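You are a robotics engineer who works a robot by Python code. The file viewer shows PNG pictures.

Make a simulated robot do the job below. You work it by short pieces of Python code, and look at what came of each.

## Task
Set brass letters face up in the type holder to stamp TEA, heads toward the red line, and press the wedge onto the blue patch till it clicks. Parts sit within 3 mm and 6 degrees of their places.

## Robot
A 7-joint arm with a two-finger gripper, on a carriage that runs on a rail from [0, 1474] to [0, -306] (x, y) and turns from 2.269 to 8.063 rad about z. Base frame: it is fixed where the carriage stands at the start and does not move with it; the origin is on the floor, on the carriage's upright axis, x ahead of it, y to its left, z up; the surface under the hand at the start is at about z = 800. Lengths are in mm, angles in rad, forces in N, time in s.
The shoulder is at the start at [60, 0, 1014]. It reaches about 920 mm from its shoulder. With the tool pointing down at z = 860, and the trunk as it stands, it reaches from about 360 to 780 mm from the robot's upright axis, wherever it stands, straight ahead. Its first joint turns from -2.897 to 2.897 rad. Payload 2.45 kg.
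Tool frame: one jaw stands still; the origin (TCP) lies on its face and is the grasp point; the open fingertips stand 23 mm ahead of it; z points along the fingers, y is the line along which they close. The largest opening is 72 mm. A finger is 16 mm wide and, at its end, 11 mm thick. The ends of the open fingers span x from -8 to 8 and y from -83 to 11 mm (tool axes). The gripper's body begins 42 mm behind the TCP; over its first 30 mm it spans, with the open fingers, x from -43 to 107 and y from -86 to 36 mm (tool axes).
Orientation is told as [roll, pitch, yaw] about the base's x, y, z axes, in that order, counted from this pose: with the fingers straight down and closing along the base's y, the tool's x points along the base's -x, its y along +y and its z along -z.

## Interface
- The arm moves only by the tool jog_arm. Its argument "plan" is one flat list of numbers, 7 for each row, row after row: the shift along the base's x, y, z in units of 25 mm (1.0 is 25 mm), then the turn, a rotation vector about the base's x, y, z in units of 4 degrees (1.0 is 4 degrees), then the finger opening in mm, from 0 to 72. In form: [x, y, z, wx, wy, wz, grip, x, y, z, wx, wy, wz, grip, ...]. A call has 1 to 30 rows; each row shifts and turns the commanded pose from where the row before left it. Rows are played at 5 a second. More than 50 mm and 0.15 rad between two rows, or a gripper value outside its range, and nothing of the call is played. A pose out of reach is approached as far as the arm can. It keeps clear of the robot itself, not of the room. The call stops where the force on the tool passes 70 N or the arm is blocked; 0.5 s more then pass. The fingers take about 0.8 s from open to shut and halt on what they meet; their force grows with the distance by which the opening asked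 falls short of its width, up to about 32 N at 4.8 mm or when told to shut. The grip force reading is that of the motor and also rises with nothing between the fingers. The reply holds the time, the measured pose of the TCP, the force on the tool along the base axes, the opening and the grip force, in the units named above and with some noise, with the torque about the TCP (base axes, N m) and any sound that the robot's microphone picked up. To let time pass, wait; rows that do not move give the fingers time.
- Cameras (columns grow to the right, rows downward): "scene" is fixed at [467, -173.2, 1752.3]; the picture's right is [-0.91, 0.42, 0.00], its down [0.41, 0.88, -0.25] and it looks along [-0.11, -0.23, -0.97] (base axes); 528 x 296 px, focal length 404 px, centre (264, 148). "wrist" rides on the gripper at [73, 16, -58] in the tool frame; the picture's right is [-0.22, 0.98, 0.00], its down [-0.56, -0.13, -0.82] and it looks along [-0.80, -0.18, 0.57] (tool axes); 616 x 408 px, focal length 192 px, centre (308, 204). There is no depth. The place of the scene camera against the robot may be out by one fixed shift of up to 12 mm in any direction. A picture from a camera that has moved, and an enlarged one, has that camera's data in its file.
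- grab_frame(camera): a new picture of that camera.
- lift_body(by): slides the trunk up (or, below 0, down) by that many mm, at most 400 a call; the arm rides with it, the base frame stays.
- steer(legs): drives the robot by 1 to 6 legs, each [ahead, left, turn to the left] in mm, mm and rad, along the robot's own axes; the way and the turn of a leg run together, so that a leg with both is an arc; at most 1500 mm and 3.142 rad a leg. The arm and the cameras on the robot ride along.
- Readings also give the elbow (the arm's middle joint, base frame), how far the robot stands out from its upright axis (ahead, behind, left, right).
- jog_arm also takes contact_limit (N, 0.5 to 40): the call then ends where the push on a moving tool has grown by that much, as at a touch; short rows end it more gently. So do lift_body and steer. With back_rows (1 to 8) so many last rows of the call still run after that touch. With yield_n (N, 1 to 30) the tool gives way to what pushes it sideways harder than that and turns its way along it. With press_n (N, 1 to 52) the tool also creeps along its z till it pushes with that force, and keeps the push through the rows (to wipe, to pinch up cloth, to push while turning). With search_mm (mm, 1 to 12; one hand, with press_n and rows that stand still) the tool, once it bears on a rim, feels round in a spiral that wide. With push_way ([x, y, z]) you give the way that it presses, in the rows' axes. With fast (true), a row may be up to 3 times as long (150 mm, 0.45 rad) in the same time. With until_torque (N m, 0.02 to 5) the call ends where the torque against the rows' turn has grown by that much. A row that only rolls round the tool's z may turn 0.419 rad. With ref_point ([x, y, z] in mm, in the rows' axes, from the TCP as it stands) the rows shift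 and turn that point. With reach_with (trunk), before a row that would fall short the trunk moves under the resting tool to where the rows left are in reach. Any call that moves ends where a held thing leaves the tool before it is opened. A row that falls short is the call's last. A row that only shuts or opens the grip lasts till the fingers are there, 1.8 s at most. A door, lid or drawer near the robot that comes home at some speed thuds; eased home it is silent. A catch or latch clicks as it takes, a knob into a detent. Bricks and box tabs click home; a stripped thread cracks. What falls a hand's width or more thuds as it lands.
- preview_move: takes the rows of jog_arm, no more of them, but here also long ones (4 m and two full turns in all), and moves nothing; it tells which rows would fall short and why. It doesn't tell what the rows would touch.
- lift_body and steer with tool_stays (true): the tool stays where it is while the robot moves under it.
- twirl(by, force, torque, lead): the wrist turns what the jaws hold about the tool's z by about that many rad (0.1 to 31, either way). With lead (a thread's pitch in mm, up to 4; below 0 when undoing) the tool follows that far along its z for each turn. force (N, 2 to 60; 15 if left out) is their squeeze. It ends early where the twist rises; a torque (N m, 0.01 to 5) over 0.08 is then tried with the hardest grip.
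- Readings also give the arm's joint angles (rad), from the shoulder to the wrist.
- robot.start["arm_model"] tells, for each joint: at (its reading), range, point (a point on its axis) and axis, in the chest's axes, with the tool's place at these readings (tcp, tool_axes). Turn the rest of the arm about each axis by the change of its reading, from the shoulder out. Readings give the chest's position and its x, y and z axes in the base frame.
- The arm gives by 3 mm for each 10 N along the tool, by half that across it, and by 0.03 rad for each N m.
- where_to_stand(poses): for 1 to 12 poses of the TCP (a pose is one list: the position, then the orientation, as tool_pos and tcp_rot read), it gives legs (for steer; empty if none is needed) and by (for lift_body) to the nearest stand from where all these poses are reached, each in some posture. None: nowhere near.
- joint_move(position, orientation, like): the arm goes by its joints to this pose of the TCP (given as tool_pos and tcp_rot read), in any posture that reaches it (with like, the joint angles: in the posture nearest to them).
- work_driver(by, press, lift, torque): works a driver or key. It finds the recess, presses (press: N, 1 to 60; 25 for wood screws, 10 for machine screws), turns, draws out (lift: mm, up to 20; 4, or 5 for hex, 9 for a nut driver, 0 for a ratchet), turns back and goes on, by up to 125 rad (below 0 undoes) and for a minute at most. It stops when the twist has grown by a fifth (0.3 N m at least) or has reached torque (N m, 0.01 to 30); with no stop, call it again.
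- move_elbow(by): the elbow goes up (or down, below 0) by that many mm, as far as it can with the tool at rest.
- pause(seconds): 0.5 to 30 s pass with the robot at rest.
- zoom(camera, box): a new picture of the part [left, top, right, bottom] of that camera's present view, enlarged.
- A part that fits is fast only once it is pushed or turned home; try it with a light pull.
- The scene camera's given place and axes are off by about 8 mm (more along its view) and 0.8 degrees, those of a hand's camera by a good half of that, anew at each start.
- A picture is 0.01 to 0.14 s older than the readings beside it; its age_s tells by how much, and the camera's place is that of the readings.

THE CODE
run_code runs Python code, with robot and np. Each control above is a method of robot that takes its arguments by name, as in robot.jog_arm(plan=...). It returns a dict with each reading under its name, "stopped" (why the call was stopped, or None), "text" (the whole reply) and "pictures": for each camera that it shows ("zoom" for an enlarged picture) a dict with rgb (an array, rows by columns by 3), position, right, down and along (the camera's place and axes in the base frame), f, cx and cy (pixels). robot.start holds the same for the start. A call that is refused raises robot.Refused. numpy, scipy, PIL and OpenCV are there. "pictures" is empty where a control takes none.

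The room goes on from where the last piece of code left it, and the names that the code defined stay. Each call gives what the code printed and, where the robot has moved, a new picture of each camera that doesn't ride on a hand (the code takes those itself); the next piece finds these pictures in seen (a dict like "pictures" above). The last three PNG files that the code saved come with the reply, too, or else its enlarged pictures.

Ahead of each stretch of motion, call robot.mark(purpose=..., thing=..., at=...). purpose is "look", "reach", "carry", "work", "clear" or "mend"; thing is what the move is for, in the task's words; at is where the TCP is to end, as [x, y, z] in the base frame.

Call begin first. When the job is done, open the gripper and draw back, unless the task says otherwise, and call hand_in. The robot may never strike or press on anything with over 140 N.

Request:
begin()

```text
The code runs in /workdir/runs/start0.
time_s: 0.0
tool_pos: [536.2, -54.9, 1131.2]
tcp_rot: [0.002, -0.001, -0.001]
ft_force: [-0.6, -0.4, 0.3]
ft_torque: [0.01, 0.04, 0.04]
grip_width: 72.1
grip_force: 0.0
joint angles: [0.152, 0.314, 0.047, 1.606, -0.431, 1.447, -0.518]
elbow: [218.3, -24.4, 1387.8]
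trunk travel left (down, up): [-497.0, 93.0]
robot x, y, heading: [1.2, 0.2, -0.004]
stands out: [597.0, 228.0, 1684.0, 516.0]
chest position: [-0.1, -0.8, 1015.0]
chest axes: [[1.0, 0.0, 0.0], [0.0, 1.0, 0.0], [0.0, 0.0, 1.0]]
at 0 s; pictures: scene
```

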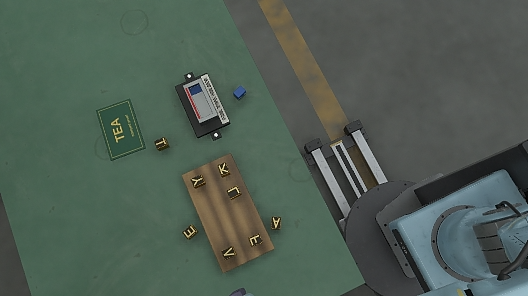

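```python
from PIL import Image
import json
print(robot.start.keys())
print(robot.start['text'])
print(robot.start['arm_model'])
p=robot.start['pictures']['scene']
print({k:v for k,v in p.items() if k!='rgb'})
def sv(p,name,scale=1):
    im=Image.fromarray(np.asarray(p['rgb']).astype(np.uint8))
    if scale!=1: im=im.resize((int(im.width*scale),int(im.height*scale)),Image.LANCZOS)
    im.save(name)
z1=robot.zoom(camera='scene',box=[160,62,260,148])['pictures']['zoom']; sv(z1,'z1.png',2)
print({k:v for k,v in z1.items() if k!='rgb'}, z1['rgb'].shape)
z2=robot.zoom(camera='scene',box=[140,130,300,280])['pictures']['zoom']; sv(z2,'z2.png',2)
w=robot.grab_frame(camera='wrist')['pictures']['wrist']; sv(w,'w.png',2)
print({k:v for k,v in w.items() if k!='rgb'})
```

```text
dict_keys(['stopped', 'text', 'time_s', 'tool_pos', 'tcp_rot', 'ft_force', 'ft_torque', 'grip_width', 'grip_force', 'joint angles', 'elbow', 'trunk travel left (down, up)', 'robot x, y, heading', 'stands out', 'chest position', 'chest axes', 'pictures', 'arm_model'])
time_s: 0.0
tool_pos: [536.2, -54.9, 1131.2]
tcp_rot: [0.002, -0.001, -0.001]
ft_force: [-0.6, -0.4, 0.3]
ft_torque: [0.01, 0.04, 0.04]
grip_width: 72.1
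grip_force: 0.0
joint angles: [0.152, 0.314, 0.047, 1.606, -0.431, 1.447, -0.518]
elbow: [218.3, -24.4, 1387.8]
trunk travel left (down, up): [-497.0, 93.0]
robot x, y, heading: [1.2, 0.2, -0.004]
stands out: [597.0, 228.0, 1684.0, 516.0]
chest position: [-0.1, -0.8, 1015.0]
chest axes: [[1.0, 0.0, 0.0], [0.0, 1.0, 0.0], [0.0, 0.0, 1.0]]
{'at': [0.15237, 0.31381, 0.04712, 1.60658, -0.43145, 1.4474, -0.51819], 'range': [[-2.86234, 2.86234], [-1.46608, 2.05949], [-2.56563, 2.56563], [0.03491, 2.56563], [-2.86234, 2.86234], [-2.86234, 2.86234], [-3.00197, 3.00197]], 'point': [[60.0, 0.0, -168.4], [60.0, 0.0, 0.0], [97.2, -5.7, 115.8], [220.1, -22.7, 374.2], [330.0, -34.6, 374.7], [536.0, -55.8, 299.3], [536.0, -55.8, 229.3]], 'axis': [[0.0, 0.0, -1.0], [0.1518, 0.9884, 0.0], [0.3052, -0.0469, 0.9511], [0.1074, 0.9941, 0.0145], [0.9347, -0.0959, -0.3422], [0.4293, 0.7522, -0.5], [0.0002, 0.0001, -1.0]], 'slides': [False, False, False, False, False, False, False], 'tcp': [536.1, -55.7, 117.7], 'tool_axes': [[-1.0, 0.0004, -0.0002], [0.0004, 1.0, 0.0001], [0.0002, 0.0001, -1.0]]}
{'position': array([ 467. , -173.2, 1752.3]), 'right': array([-0.9082,  0.4185,  0.    ]), 'down': array([ 0.405 ,  0.879 , -0.2516]), 'along': array([-0.1053, -0.2285, -0.9678]), 'f': 404.1, 'cx': 264.0, 'cy': 148.0, 'age_s': 0.041}
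{'position': array([ 467. , -173.2, 1752.3]), 'right': array([-0.9082,  0.4185,  0.    ]), 'down': array([ 0.405 ,  0.879 , -0.2516]), 'along': array([-0.1053, -0.2285, -0.9678]), 'f': 1390.9, 'cx': 449.9, 'cy': 296.0, 'age_s': 0.041} (296, 528, 3)
{'position': array([ 461.3,  -39.2, 1190.8]), 'right': array([2.183e-01, 9.758e-01, 5.000e-04]), 'down': array([ 0.5593, -0.1256,  0.8194]), 'along': array([ 0.7996, -0.1786, -0.5733]), 'f': 192.3, 'cx': 308.0, 'cy': 204.0, 'age_s': 0.048}
at 0 s; pictures: z1.png, z2.png, w.png
```

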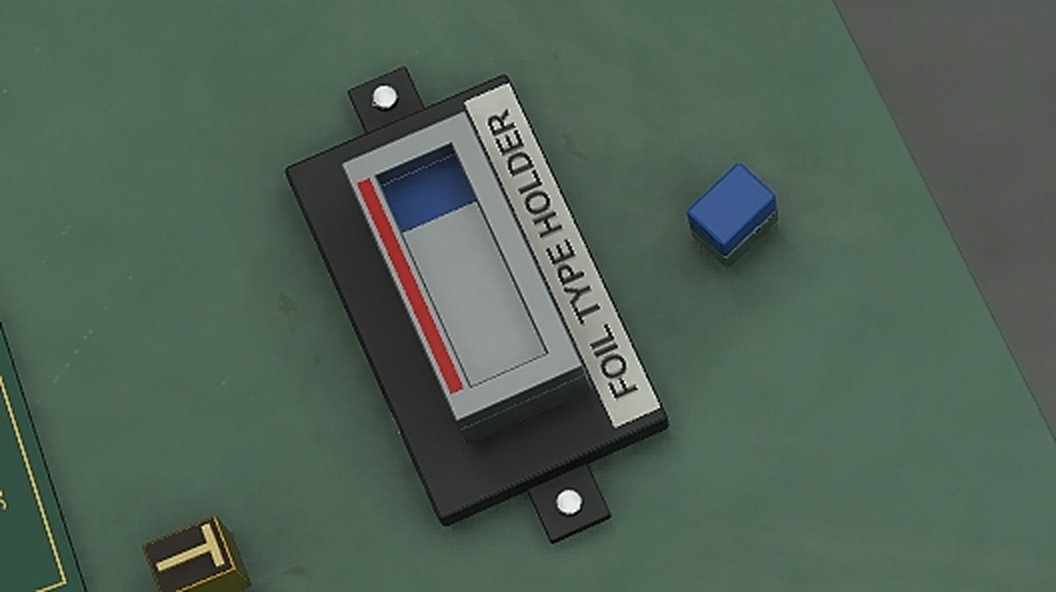

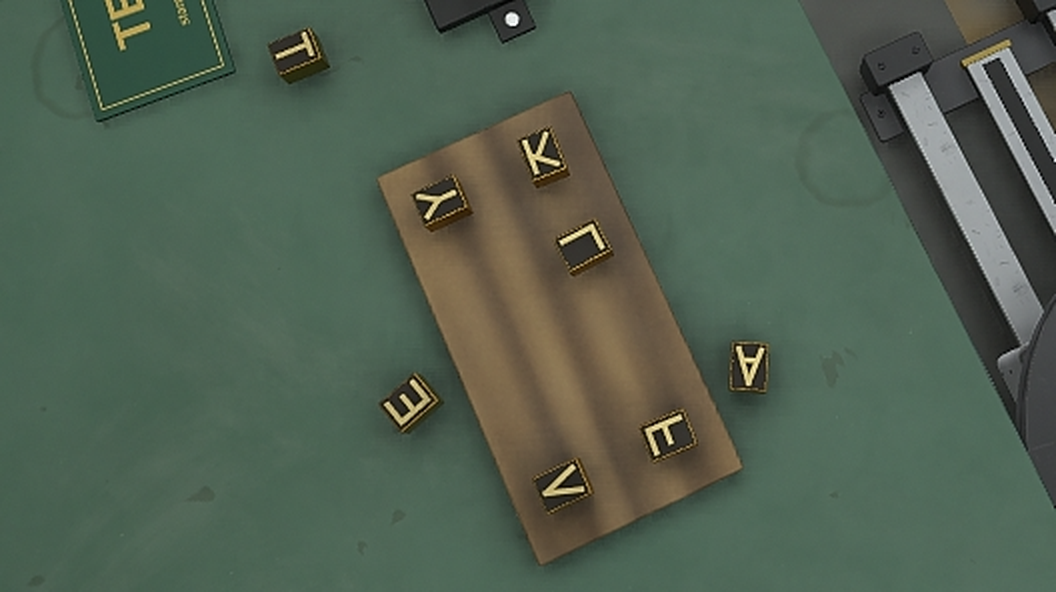

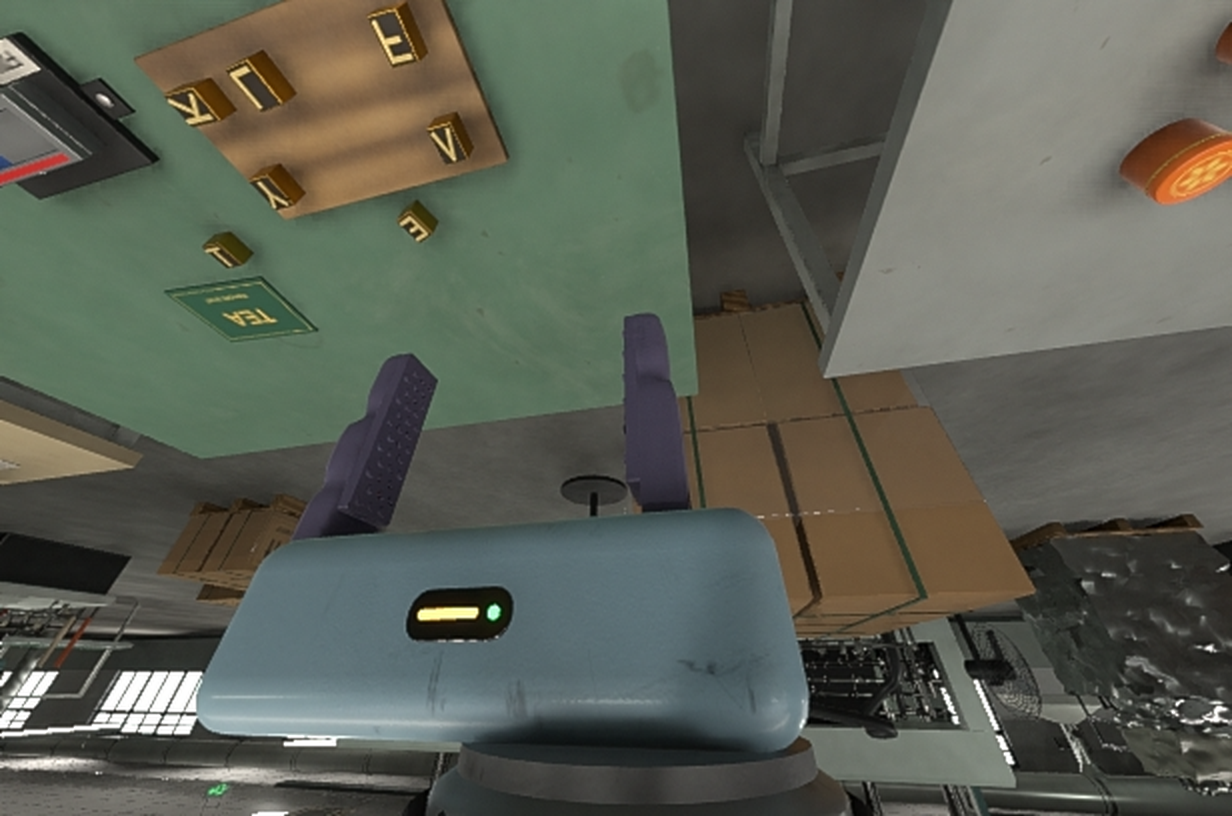

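```python
import cv2
def zoomat(cam,c,k=6):
    W,H=(528,296) if cam=='scene' else (616,408)
    w,h=W/k,H/k
    l=min(max(c[0]-w/2,0),W-w); t=min(max(c[1]-h/2,0),H-h)
    return robot.zoom(camera=cam,box=[l,t,l+w,t+h])['pictures']['zoom']
def ray(p,u,v):
    d=np.array(p['along'])+np.array(p['right'])*(u-p['cx'])/p['f']+np.array(p['down'])*(v-p['cy'])/p['f']
    return d
def hit(p,u,v,z):
    d=ray(p,u,v); o=np.array(p['position']); return o+d*(z-o[2])/d[2]
def proj(p,X):
    d=np.asarray(X,float)-np.array(p['position'])
    a=d@np.array(p['along'])
    return np.stack([p['cx']+p['f']*(d@np.array(p['right']))/a,p['cy']+p['f']*(d@np.array(p['down']))/a],-1)
def avgzoom(cam,c,k=6,n=6):
    ps=[zoomat(cam,c,k) for _ in range(n)]
    p=dict(ps[0]); p['rgb']=np.mean([q['rgb'].astype(float) for q in ps],0)
    for key in ['position','right','down','along']: p[key]=np.mean([q[key] for q in ps],0)
    return p
Z={}
for n,c in dict(T=(162,144),E=(190,232),A=(276,223),W=(239,93),H=(200,101),C=(121,130)).items():
    Z[n]=avgzoom('scene',c,6 if n not in 'C' else 4)
    print(n,Z[n]['f'],Z[n]['cx'],Z[n]['cy'],hit(p,*c,815))
def crop(p,box,s):
    im=Image.fromarray(np.asarray(p['rgb']).clip(0,255).astype(np.uint8)).crop(box)
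    return im.resize((im.width*s,im.height*s),Image.BICUBIC)
M=Image.new('RGB',(1280,1280))
for i,n in enumerate('TEAW'):
    M.paste(crop(Z[n],(184,68,344,228),4),((i%2)*640,(i//2)*640))
M.save('m.png'); sv(Z['H'],'h.png',3); sv(Z['C'],'c.png',2)
```

```text
T 2421.4 875.2 172.0 [ 583.45239745 -506.0878062   815.        ]
E 2421.4 707.4 -355.3 [ 600.41377319 -285.68319513  815.        ]
A 2421.4 192.1 -301.4 [ 414.2425946  -222.10429601  815.        ]
W 2421.4 413.8 477.6 [ 362.34605799 -548.72712198  815.        ]
H 2421.4 647.5 429.6 [ 458.44427779 -569.69197215  815.        ]
C 1616.4 836.0 220.0 [ 661.05291177 -580.56447458  815.        ]
at 0 s; pictures: m.png, h.png, c.png
```

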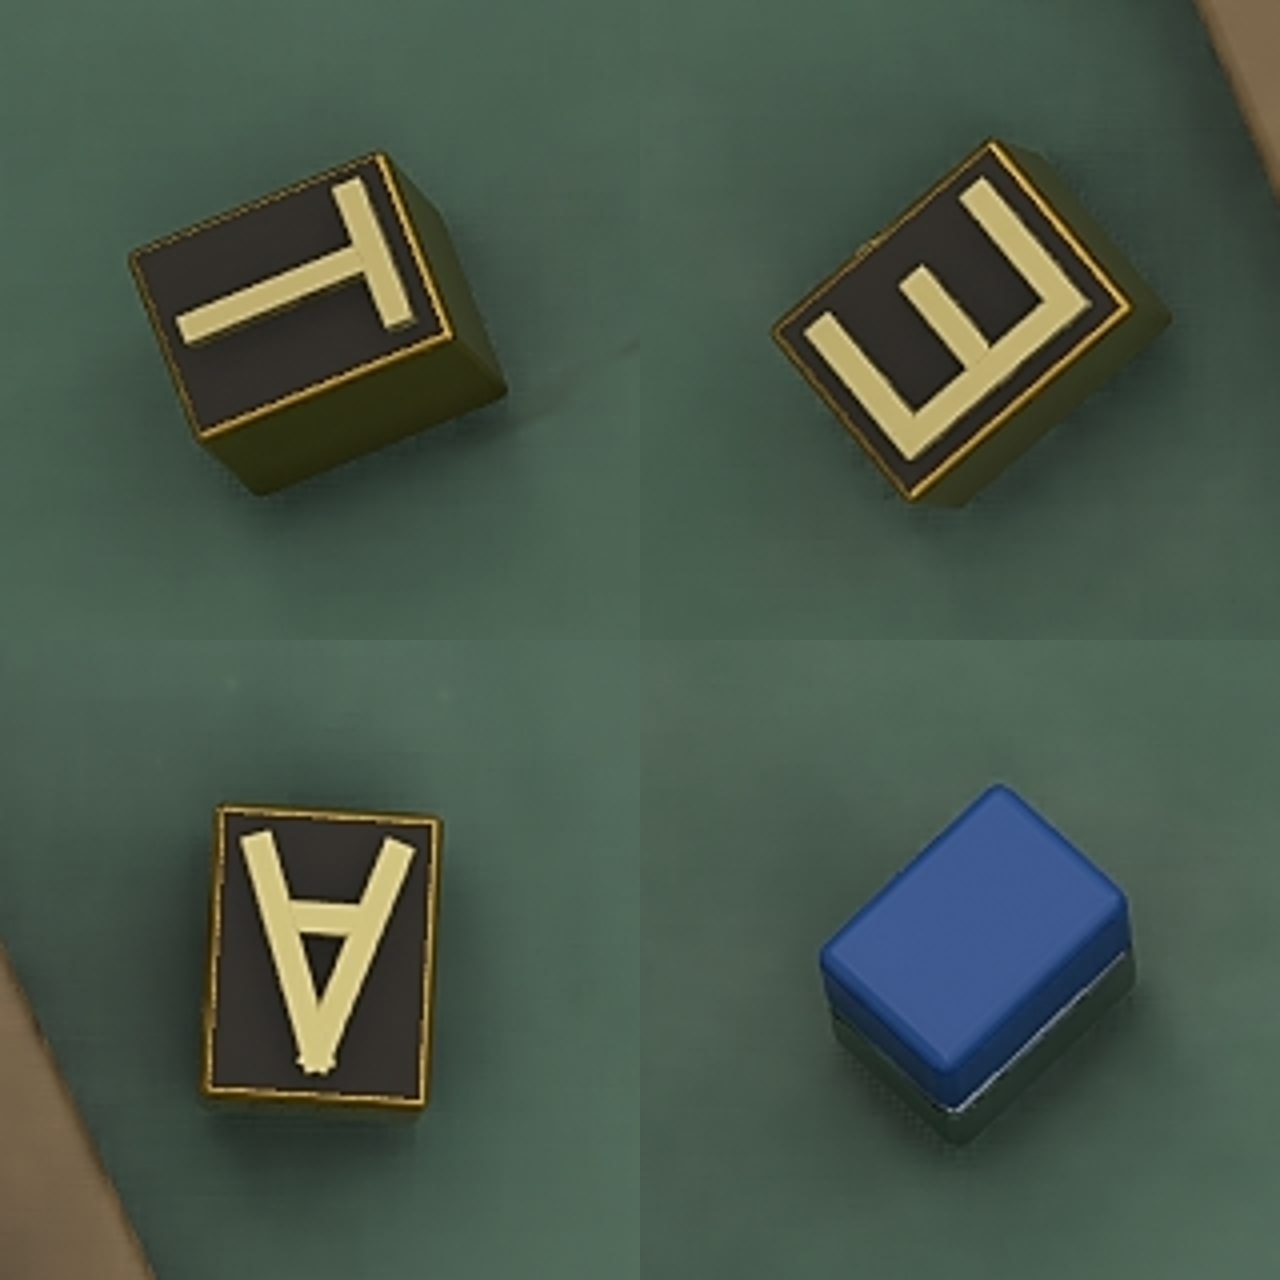

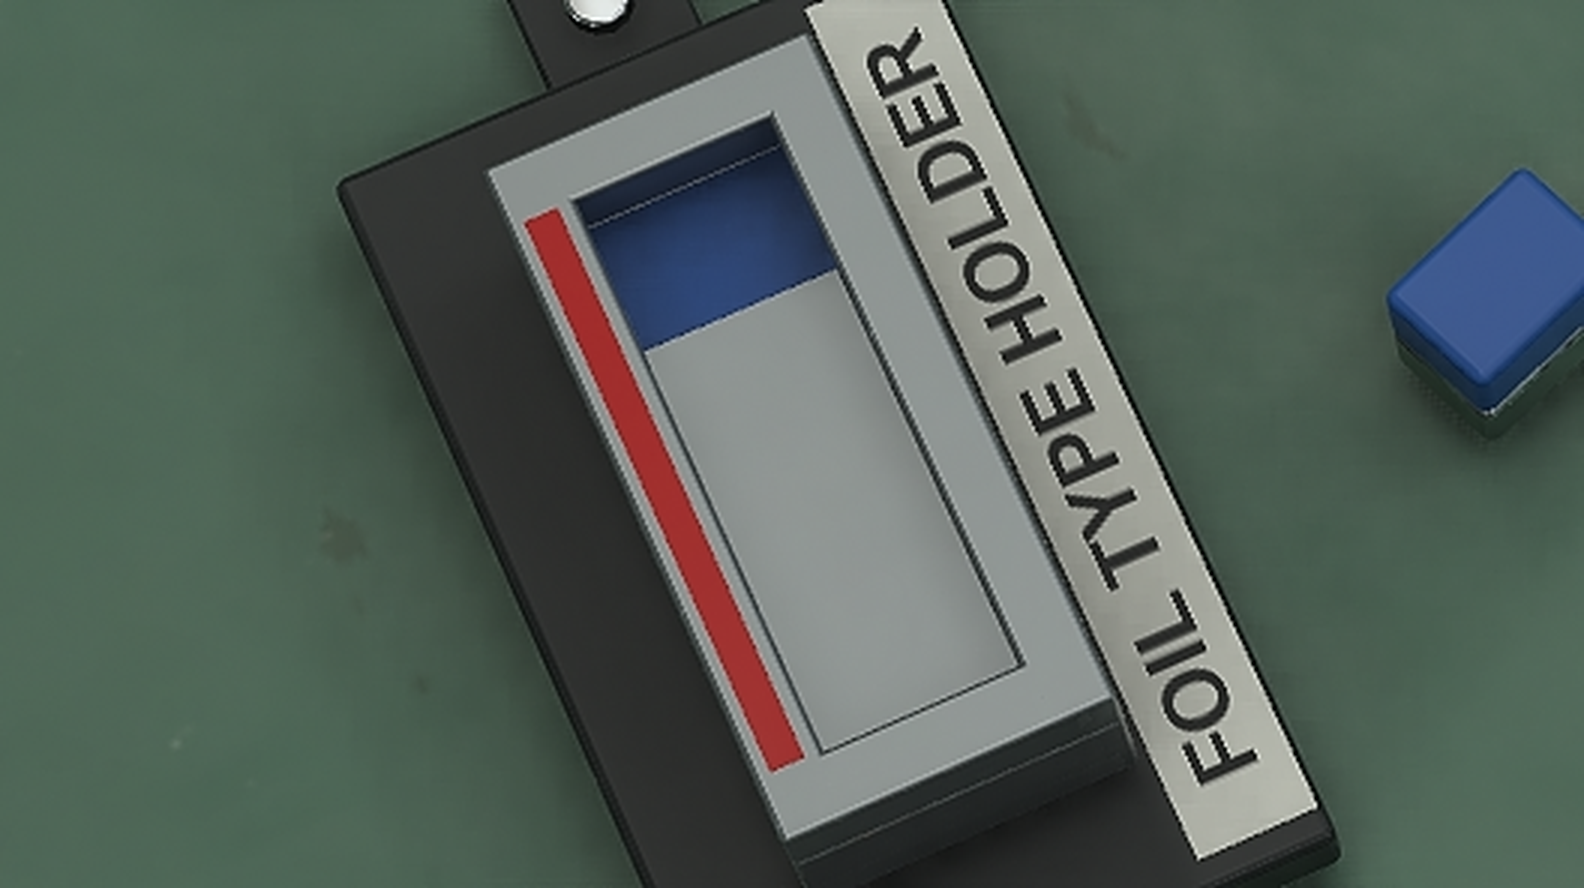

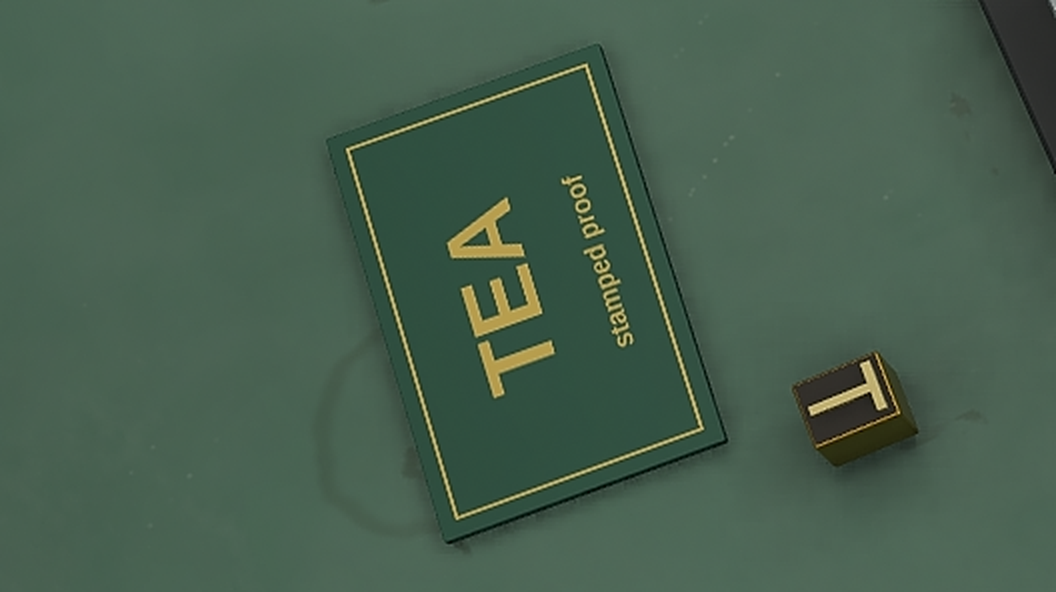

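```python
np.set_printoptions(precision=2,suppress=True,linewidth=150)
def mc(i,u,v): return (184+(u-(i%2)*640)/4, 68+(v-(i//2)*640)/4)
cor=dict(T=[(128,257),(383,149),(453,337),(201,441)],E=[(770,331),(993,138),(1132,307),(911,501)],A=[(218,801),(443,816),(427,1108),(201,1096)],W=[(818,955),(999,780),(1130,897),(946,1075)])
bot=dict(T=[(2,(509,394)),(3,(260,497))],E=[(2,(1173,319)),(3,(957,508))],W=[(3,(959,1148))],A=[])
for i,n in enumerate('TEAW'):
    P=np.array([hit(Z[n],*mc(i,*c),825) for c in cor[n]])
    print(n,P.mean(0),[round(np.linalg.norm(P[(k+1)%4]-P[k]),1) for k in range(4)],[round(np.degrees(np.arctan2(*(P[(k+1)%4]-P[k])[[1,0]])),1) for k in range(4)])
    for k,b in bot[n]:
        zs=np.arange(780,825,.25); e=[np.linalg.norm(hit(Z[n],*mc(i,*b),z)[:2]-P[k][:2]) for z in zs]
        print('  h',825-zs[np.argmin(e)],min(e))
for z in (820,830):
    P=np.array([hit(Z['H'],u/3,v/3,z) for u,v in [(572,201),(774,112),(1025,665),(821,755)]])
    print(P,P.mean(0),[round(np.linalg.norm(P[(k+1)%4]-P[k]),1) for k in range(4)],[round(np.degrees(np.arctan2(*(P[(k+1)%4]-P[k])[[1,0]])),1) for k in range(4)])
W0={}
W0['E']=avgzoom('wrist',(209,110),6); W0['T']=avgzoom('wrist',(114,135),6); W0['H']=avgzoom('wrist',(50,55),4)
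sv(W0['E'],'a.png',2); sv(W0['T'],'b.png',2); sv(W0['H'],'c.png',2)
```

```text
T [ 583.89 -506.08  825.  ] [np.float64(27.1), np.float64(21.0), np.float64(26.5), np.float64(20.7)] [np.float64(179.6), np.float64(88.0), np.float64(-1.1), np.float64(-90.5)]
  h 23.25 0.39301847470665685
  h 23.0 0.09802713031893208
E [ 599.65 -284.92  825.  ] [np.float64(26.9), np.float64(20.8), np.float64(26.7), np.float64(20.9)] [np.float64(-163.2), np.float64(106.6), np.float64(17.0), np.float64(-72.8)]
  h 24.5 0.11195672030567304
  h 24.0 0.10793280230164178
A [ 414.4  -221.94  825.  ] [np.float64(21.4), np.float64(27.2), np.float64(21.3), np.float64(27.5)] [np.float64(151.5), np.float64(61.5), np.float64(-27.7), np.float64(-118.3)]
W [ 360.72 -547.54  825.  ] [np.float64(26.6), np.float64(18.8), np.float64(27.0), np.float64(18.7)] [np.float64(-158.2), np.float64(111.8), np.float64(21.7), np.float64(-69.3)]
  h 20.5 0.10026964312210526
[[ 472.41 -613.31  820.  ]
 [ 442.04 -613.9   820.  ]
 [ 442.   -524.8   820.  ]
 [ 472.06 -524.49  820.  ]] [ 457.13 -569.13  820.  ] [np.float64(30.4), np.float64(89.1), np.float64(30.1), np.float64(88.8)] [np.float64(-178.9), np.float64(90.0), np.float64(0.6), np.float64(-89.8)]
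[[ 472.35 -608.59  830.  ]
 [ 442.31 -609.18  830.  ]
 [ 442.27 -521.03  830.  ]
 [ 472.01 -520.73  830.  ]] [ 457.23 -564.88  830.  ] [np.float64(30.1), np.float64(88.1), np.float64(29.7), np.float64(87.9)] [np.float64(-178.9), np.float64(90.0), np.float64(0.6), np.float64(-89.8)]
at 0 s; pictures: a.png, b.png, c.png
```

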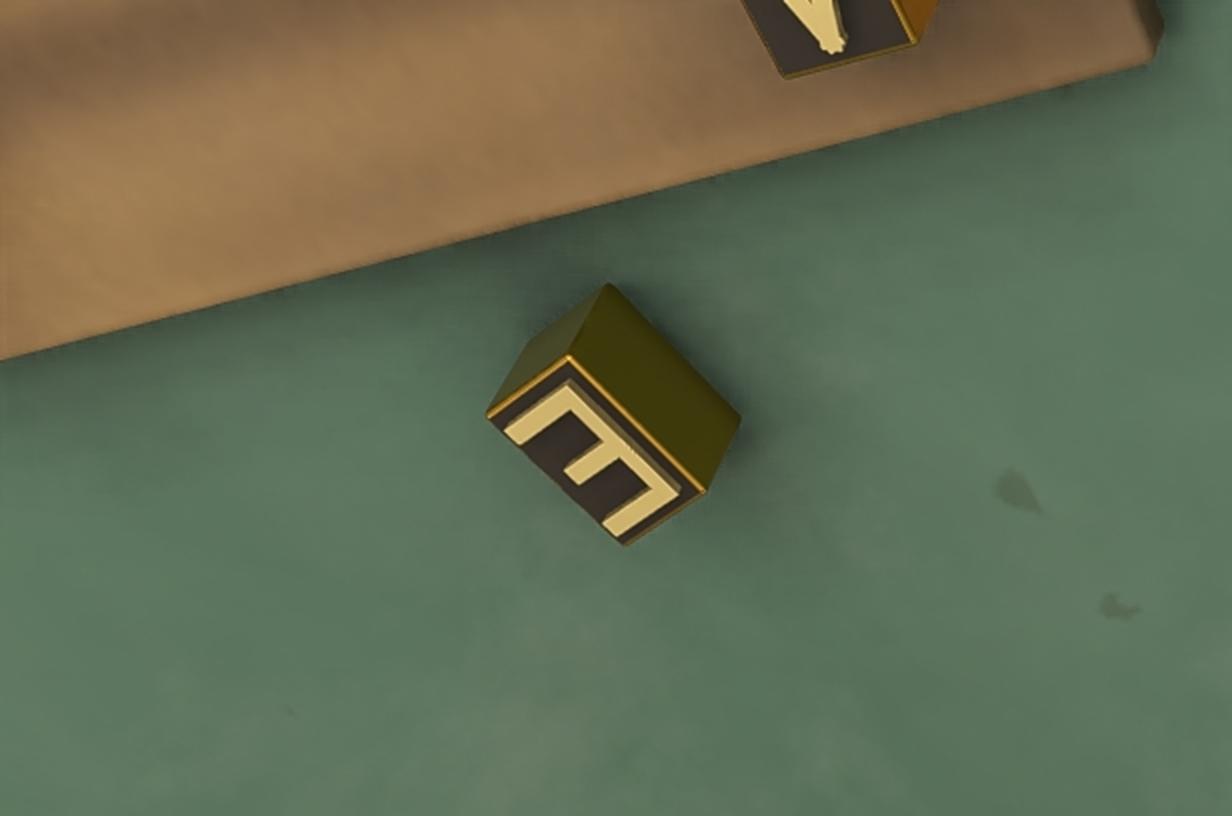

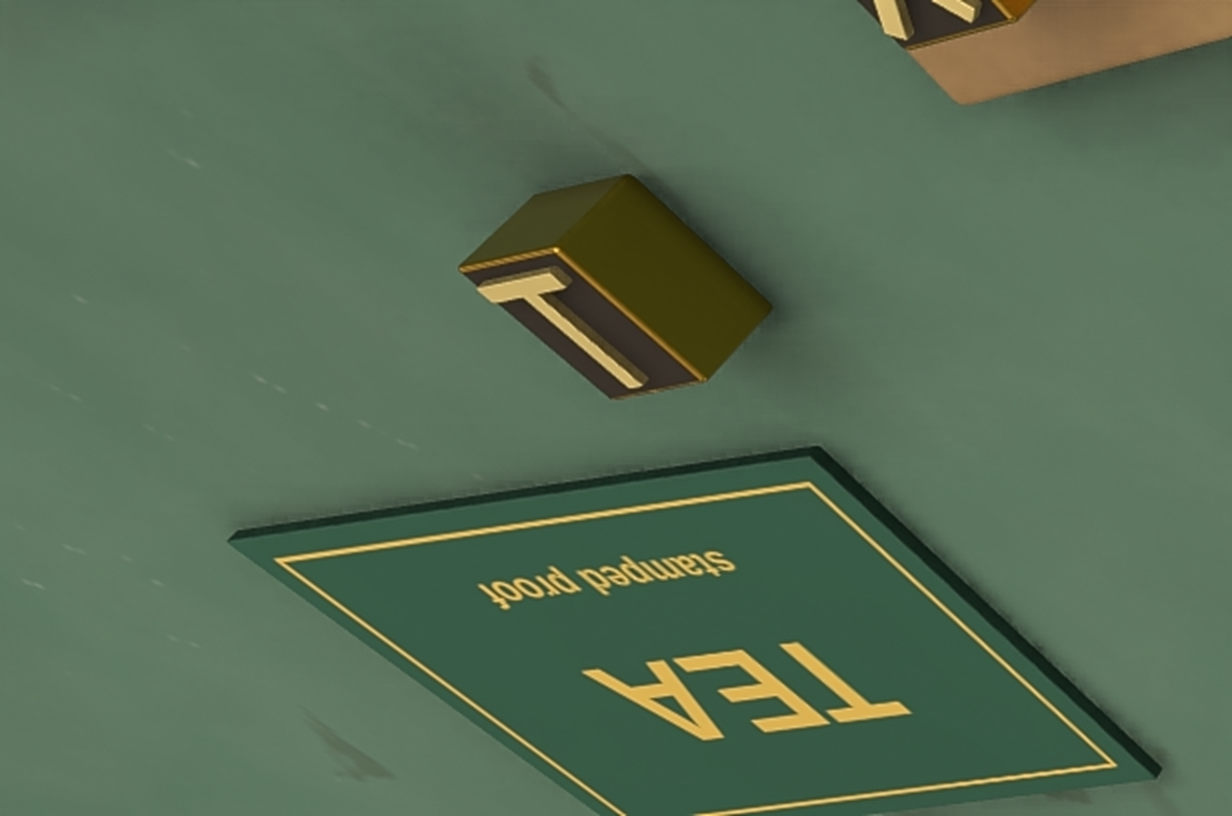

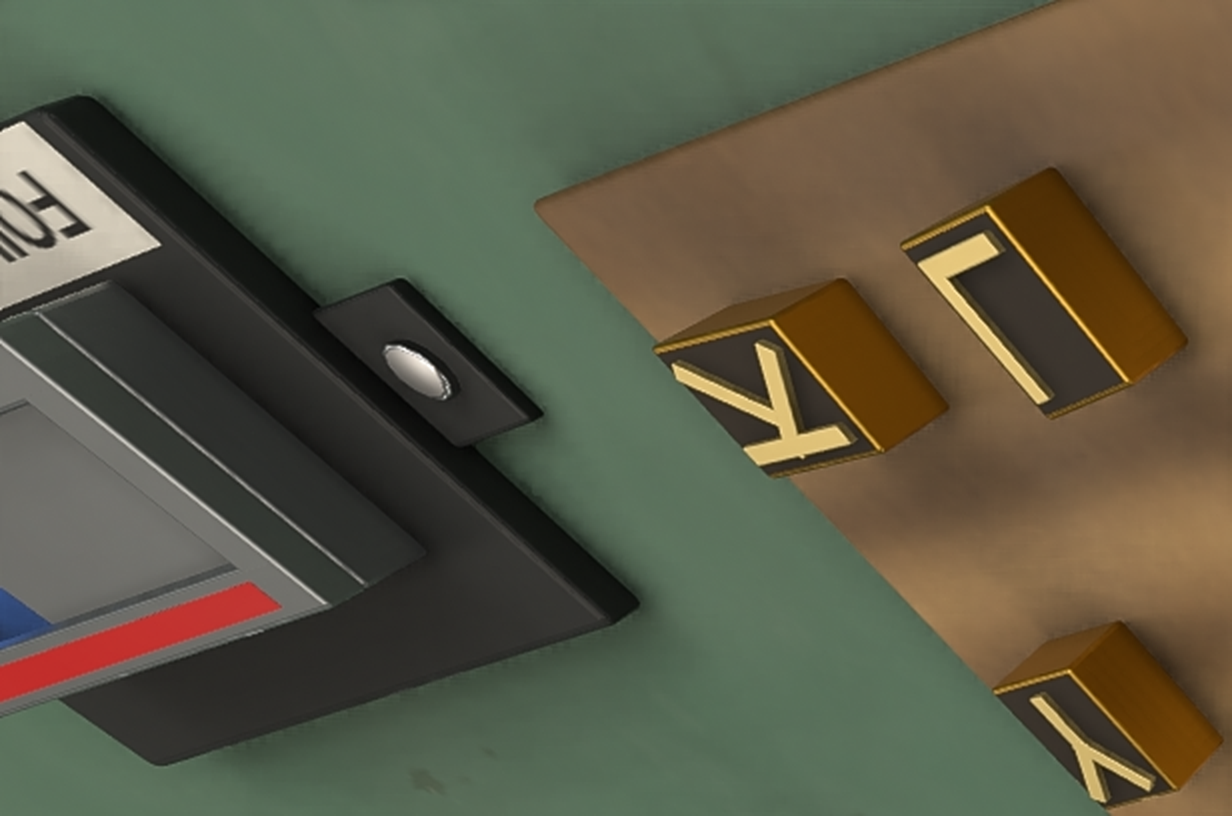

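```python
from scipy.spatial.transform import Rotation as Rot
d=np.radians
poses=[[421,-210,835,0,0,d(-28.7)],[471,-530,875,0,0,d(-90)],[613,-281,835,0,0,d(-73)],[443,-550,875,0,0,d(90)],[570,-506,835,0,0,d(89)],[471,-572,875,0,0,d(-90)],[374,-542,835,0,0,d(-68.6)],[471,-593,875,0,0,d(-90)],[570,-506,920,0,0,d(89)]]
print(robot.where_to_stand(poses=poses)['text'])
cur=np.array([536.2,-54.9,1131.2,0]); rows=[]
for q in poses[:8]:
    for z in (930,q[2],930):
        t=np.array([q[0],q[1],z,np.degrees(q[5])]); dd=t-cur; cur=t
        rows+=[dd[0]/25,dd[1]/25,dd[2]/25,0,0,dd[3]/4,40]
r=robot.preview_move(plan=[float(x) for x in rows]); print(r['text'])
g=robot.grab_frame(camera='wrist'); print(g.keys(), g['text'])
W0['Ff']=avgzoom('wrist',(325,180),6); W0['Fm']=avgzoom('wrist',(200,200),6)
sv(W0['Ff'],'a.png',2); sv(W0['Fm'],'b.png',2)
W0['FF']=avgzoom('wrist',(255,210),2.5); sv(W0['FF'],'c.png',2)
```

```text
legs: [[-0.1, -225.3, 0.0]]
by: 0.0
every row is in reach
dict_keys(['stopped', 'text', 'taken', 'pictures']) taken
at 0 s; pictures: scene, a.png, b.png, c.png
```

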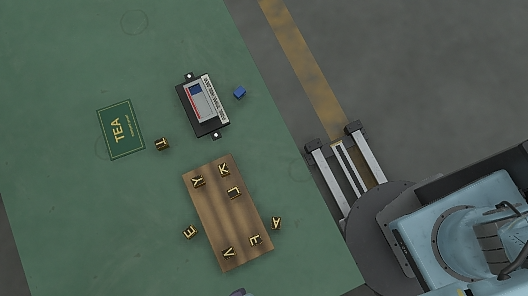

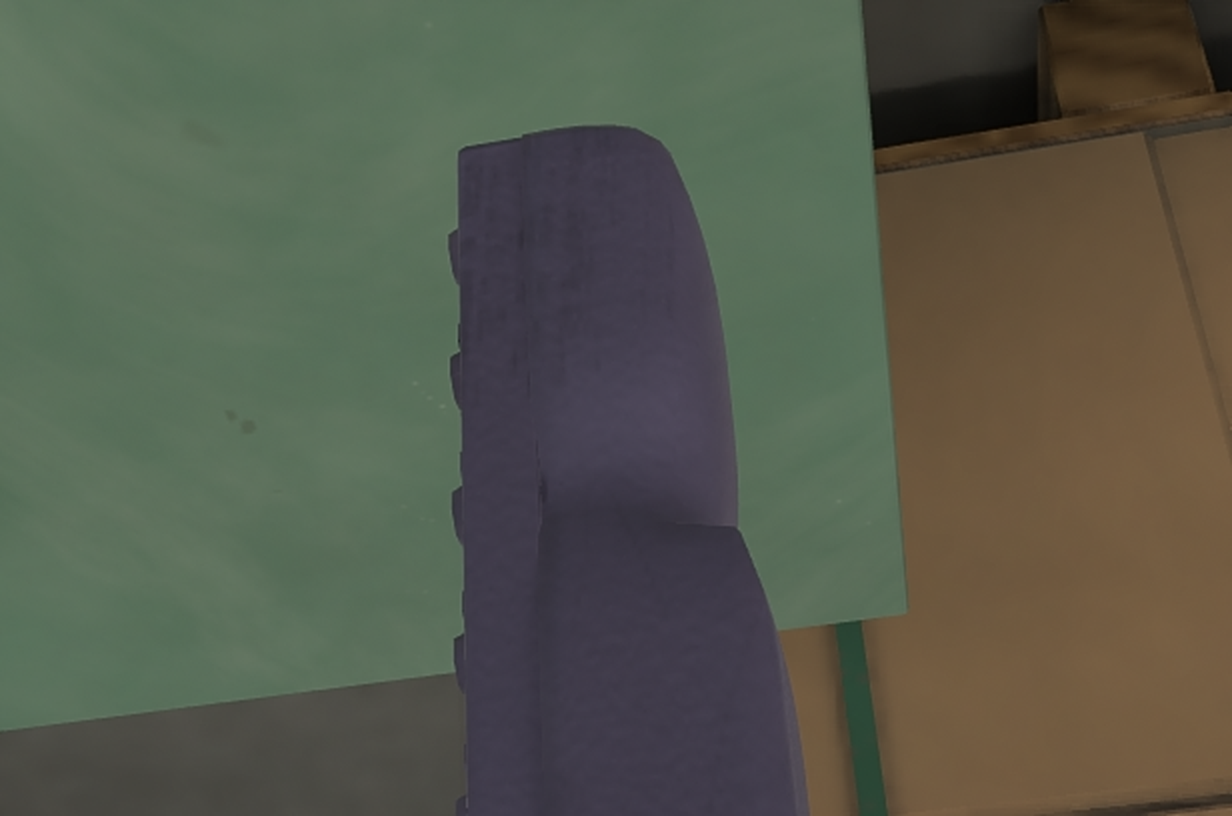

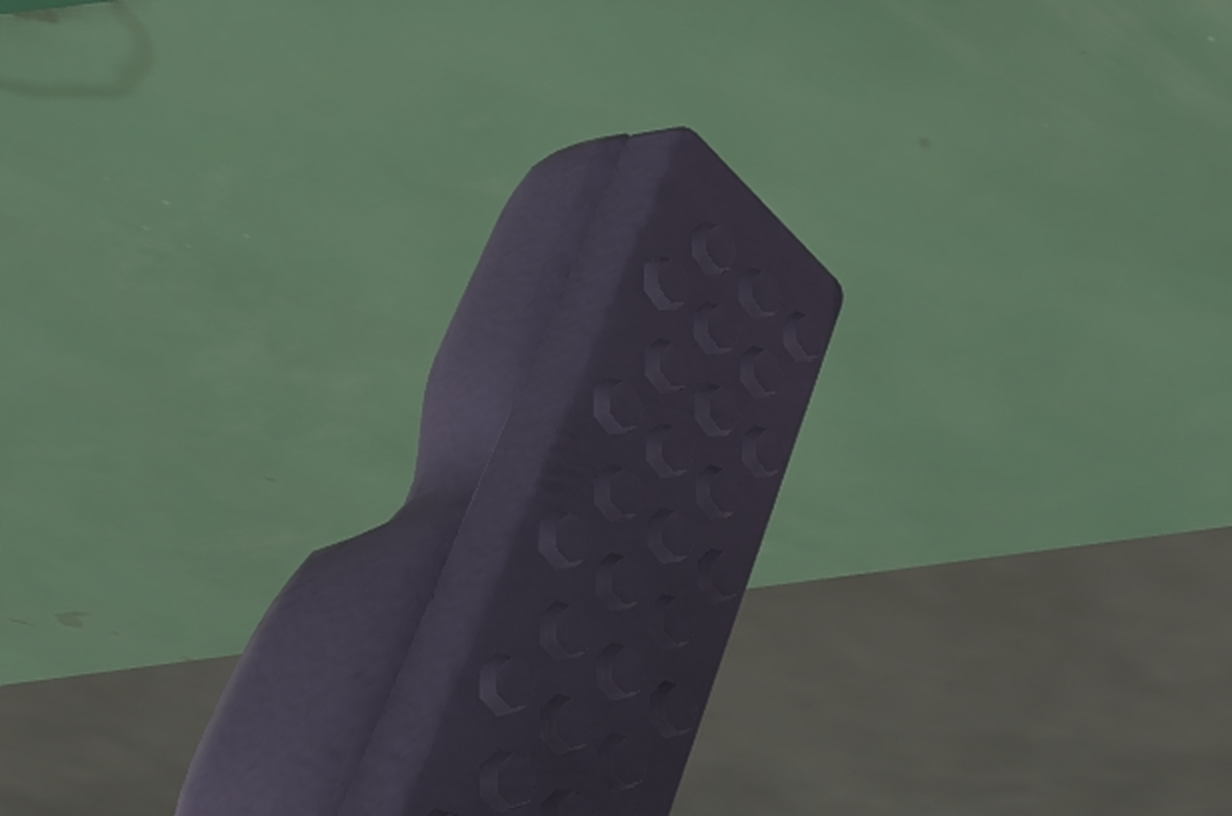

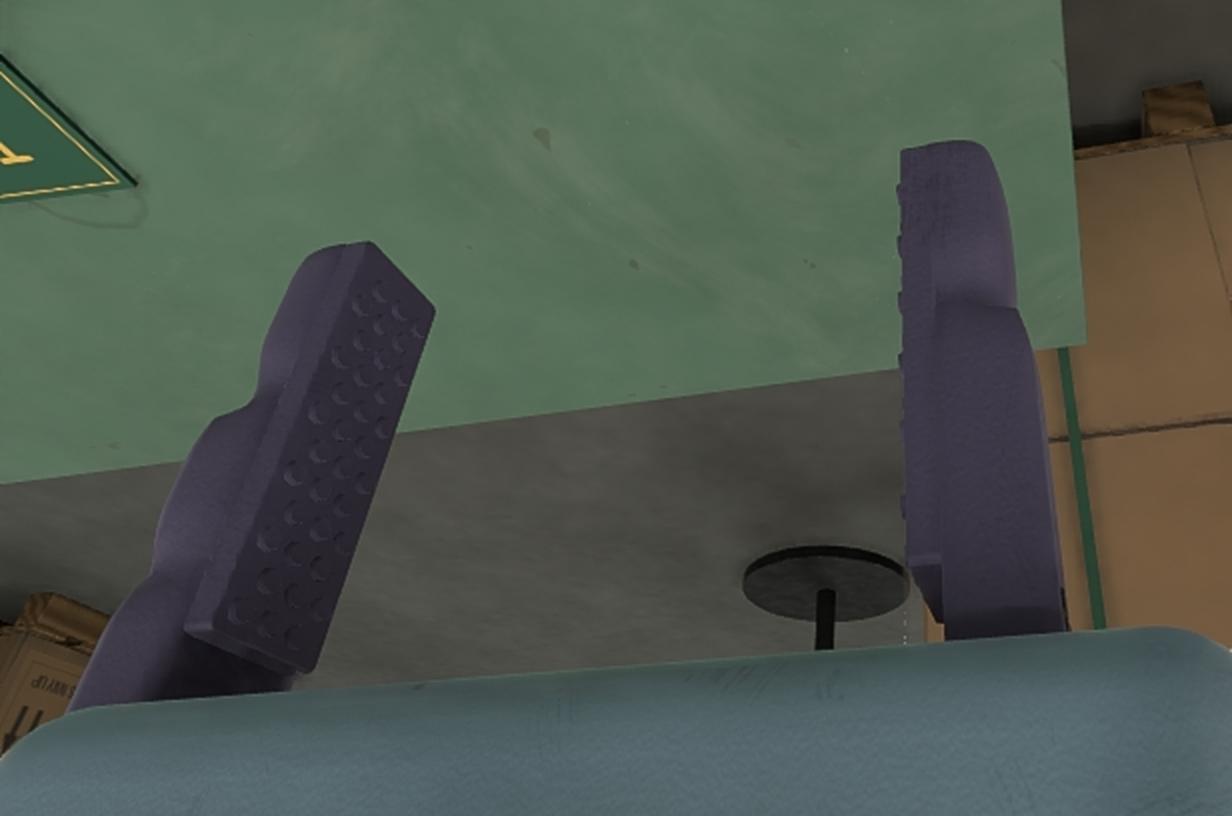

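```python
np.set_printoptions(precision=4,suppress=True,linewidth=150)
G=[robot.grab_frame(camera='wrist')['pictures']['wrist'] for _ in range(12)]
for g in G[:5]: print(g['position'],g['right'],g['down'],g['along'],g['f'])
R0=np.diag([-1.,1,-1])
def Rtool(rpy): return Rot.from_euler('xyz',rpy).as_matrix()@R0
def Rcam(p): 
    M=np.stack([p['right'],p['down'],p['along']],1); U,_,Vt=np.linalg.svd(M); return U@Vt
Rt=Rtool([0,0,0]); tp=np.array(robot.start['tool_pos'])
cm={k:np.mean([g[k] for g in G],0) for k in ['position','right','down','along']}
print(Rt.T@(cm['position']-tp)); print(Rt.T@Rcam(cm))
print(np.std([g['position'] for g in G],0))
for n,X in [('Ff',[8,0,23]),('Ff',[-8,0,23]),('Fm',[8,-72,23]),('Fm',[-8,-72,23])]:
    print(n,X,2*proj(W0[n],cm['position']+Rt@(np.array(X)-[73,16,-58])), W0[n]['f'],W0[n]['cx'],W0[n]['cy'])
```

```text
[ 461.3  -39.2 1190.8] [0.2183 0.9758 0.0005] [ 0.5593 -0.1256  0.8194] [ 0.7996 -0.1786 -0.5733] 192.3
[ 461.3  -39.2 1190.8] [0.2183 0.9758 0.0005] [ 0.5593 -0.1256  0.8194] [ 0.7996 -0.1786 -0.5733] 192.3
[ 461.3  -39.2 1190.8] [0.2183 0.9758 0.0005] [ 0.5593 -0.1256  0.8194] [ 0.7996 -0.1786 -0.5733] 192.3
[ 461.3  -39.2 1190.8] [0.2183 0.9758 0.0005] [ 0.5593 -0.1256  0.8194] [ 0.7996 -0.1786 -0.5733] 192.3
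[ 461.3  -39.2 1190.8] [0.2183 0.9758 0.0005] [ 0.5593 -0.1256  0.8194] [ 0.7996 -0.1786 -0.5733] 192.3
[ 74.9  15.7 -59.6]
[[-0.2183 -0.5593 -0.7997]
 [ 0.9759 -0.1256 -0.1786]
 [-0.0005 -0.8194  0.5733]]
[0. 0. 0.]
Ff [8, 0, 23] [378.6446  57.8016] 1153.8 206.0 348.0
Ff [-8, 0, 23] [453.0487 310.4272] 1153.8 206.0 348.0
Fm [8, -72, 23] [461.8374  72.5576] 1153.8 956.0 228.0
Fm [-8, -72, 23] [671.5162 273.9089] 1153.8 956.0 228.0
at 0 s; pictures: none, as the robot has not moved
```

```python
np.set_printoptions(precision=2,suppress=True,linewidth=150)
LOG=[]
def note(r):
    global last
    last=r
    c=robot.grab_frame(camera='wrist')['pictures']['wrist']
    LOG.append((r,c))
    print(r['stopped'],'|',r['text'].replace('\n','; ')[:520])
    return c
def smooth_rows(pts,n,ease=True):
    # pts: list of [x,y,z,yawdeg,grip]; Bezier through control points
    from math import comb
    P=np.array(pts,float); m=len(P)-1
    s=np.linspace(0,1,n+1)
    if ease: s=0.5*s+0.5*(3*s**2-2*s**3)
    B=sum(comb(m,k)*((1-s)**(m-k)*s**k)[:,None]*P[k] for k in range(m+1))
    return B
def to_plan(B):
    D=np.diff(B,axis=0); rows=[]
    for dd,b in zip(D,B[1:]): rows+=[dd[0]/25,dd[1]/25,dd[2]/25,0,0,dd[3]/4,min(72,max(0,b[4]))]
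    return [float(x) for x in rows]
robot.mark(purpose='reach',thing='brass letter A',at=[423,-206,890])
r=robot.steer(legs=[[0,-200,0]]); c=note(r)
print(c['position'])
cur=np.array(list(r['tool_pos'])+[np.degrees(r['tcp_rot'][2]),72])
V={}
V['s1']=c; sv(c,'a.png',2)
```

```text
None | time_s: 1.8; tool_pos: [536.9, -253.0, 1131.4]; tcp_rot: [-0.001, 0.001, 0.004]; ft_force: [1.2, -0.5, -0.5]; ft_torque: [-0.02, 0.02, 0.0]; grip_width: 72.1; grip_force: 0.2; joint angles: [0.152, 0.314, 0.047, 1.606, -0.431, 1.447, -0.518]; elbow: [217.4, -221.9, 1387.2]; trunk travel left (down, up): [-497.0, 93.0]; robot x, y, heading: [-0.8, -196.7, 0.006]; stands out: [597.0, 228.0, 1883.0, 318.0]; chest position: [0.6, -198.7, 1013.1]; chest axes: [[1.0, 0.0031, 0.0], [-0.0031, 1.0, 0.0001], [0.0, -0.0001, 1
[ 463.1 -236.5 1190.5]
at 2 s; pictures: scene, a.png
```

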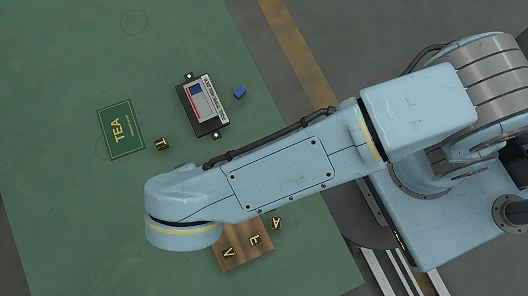

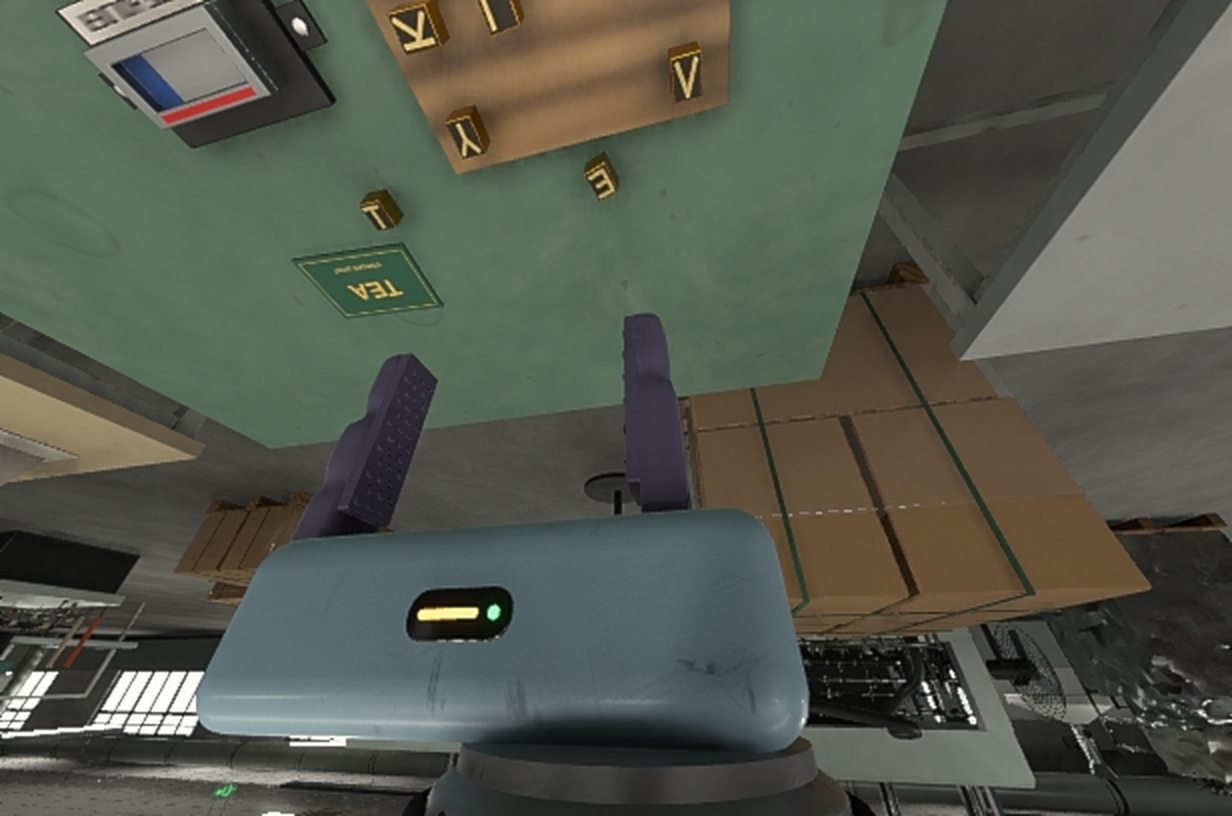

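```python
W1={}
W1['H']=avgzoom('wrist',(92,36),6); W1['T']=avgzoom('wrist',(188,125),6); W1['E']=avgzoom('wrist',(300,88),6); W1['V']=avgzoom('wrist',(343,36),6); W1['Y']=avgzoom('wrist',(222,42),5)
tgt=[424,-204,885,-28.5,44]
B=smooth_rows([cur,[450,-215,1020,-24,44],tgt],14)
robot.mark(purpose='reach',thing='brass letter A',at=tgt[:3])
r=robot.jog_arm(plan=to_plan(B)); c=note(r); cur=np.array(tgt,float)
V['A1']=c; sv(c,'a.png',2); sv(W1['H'],'b.png',2)
print(c['position'],Rcam(c))
```

```text
None | time_s: 5.6; tool_pos: [423.1, -203.5, 883.0]; tcp_rot: [0.004, 0.0, -0.491]; ft_force: [0.4, -0.2, 1.0]; ft_torque: [-0.05, 0.02, -0.04]; grip_width: 44.2; grip_force: 0.1; joint angles: [-0.002, 0.469, -0.021, 2.328, -0.061, 0.394, 0.344]; elbow: [278.6, -200.6, 1358.3]; joints allow a turn about the tool's z of: [5.236, -4.363]; trunk travel left (down, up): [-497.0, 93.0]; robot x, y, heading: [-1.0, -199.0, 0.007]; stands out: [472.0, 228.0, 1884.0, 317.0]; chest position: [0.6, -199.2, 1013.1]; chest axes: [[
[ 366.1 -155.2  945. ] [[ 0.65  0.43  0.62]
 [ 0.76 -0.38 -0.53]
 [ 0.01  0.82 -0.57]]
at 6 s; pictures: scene, a.png, b.png
```

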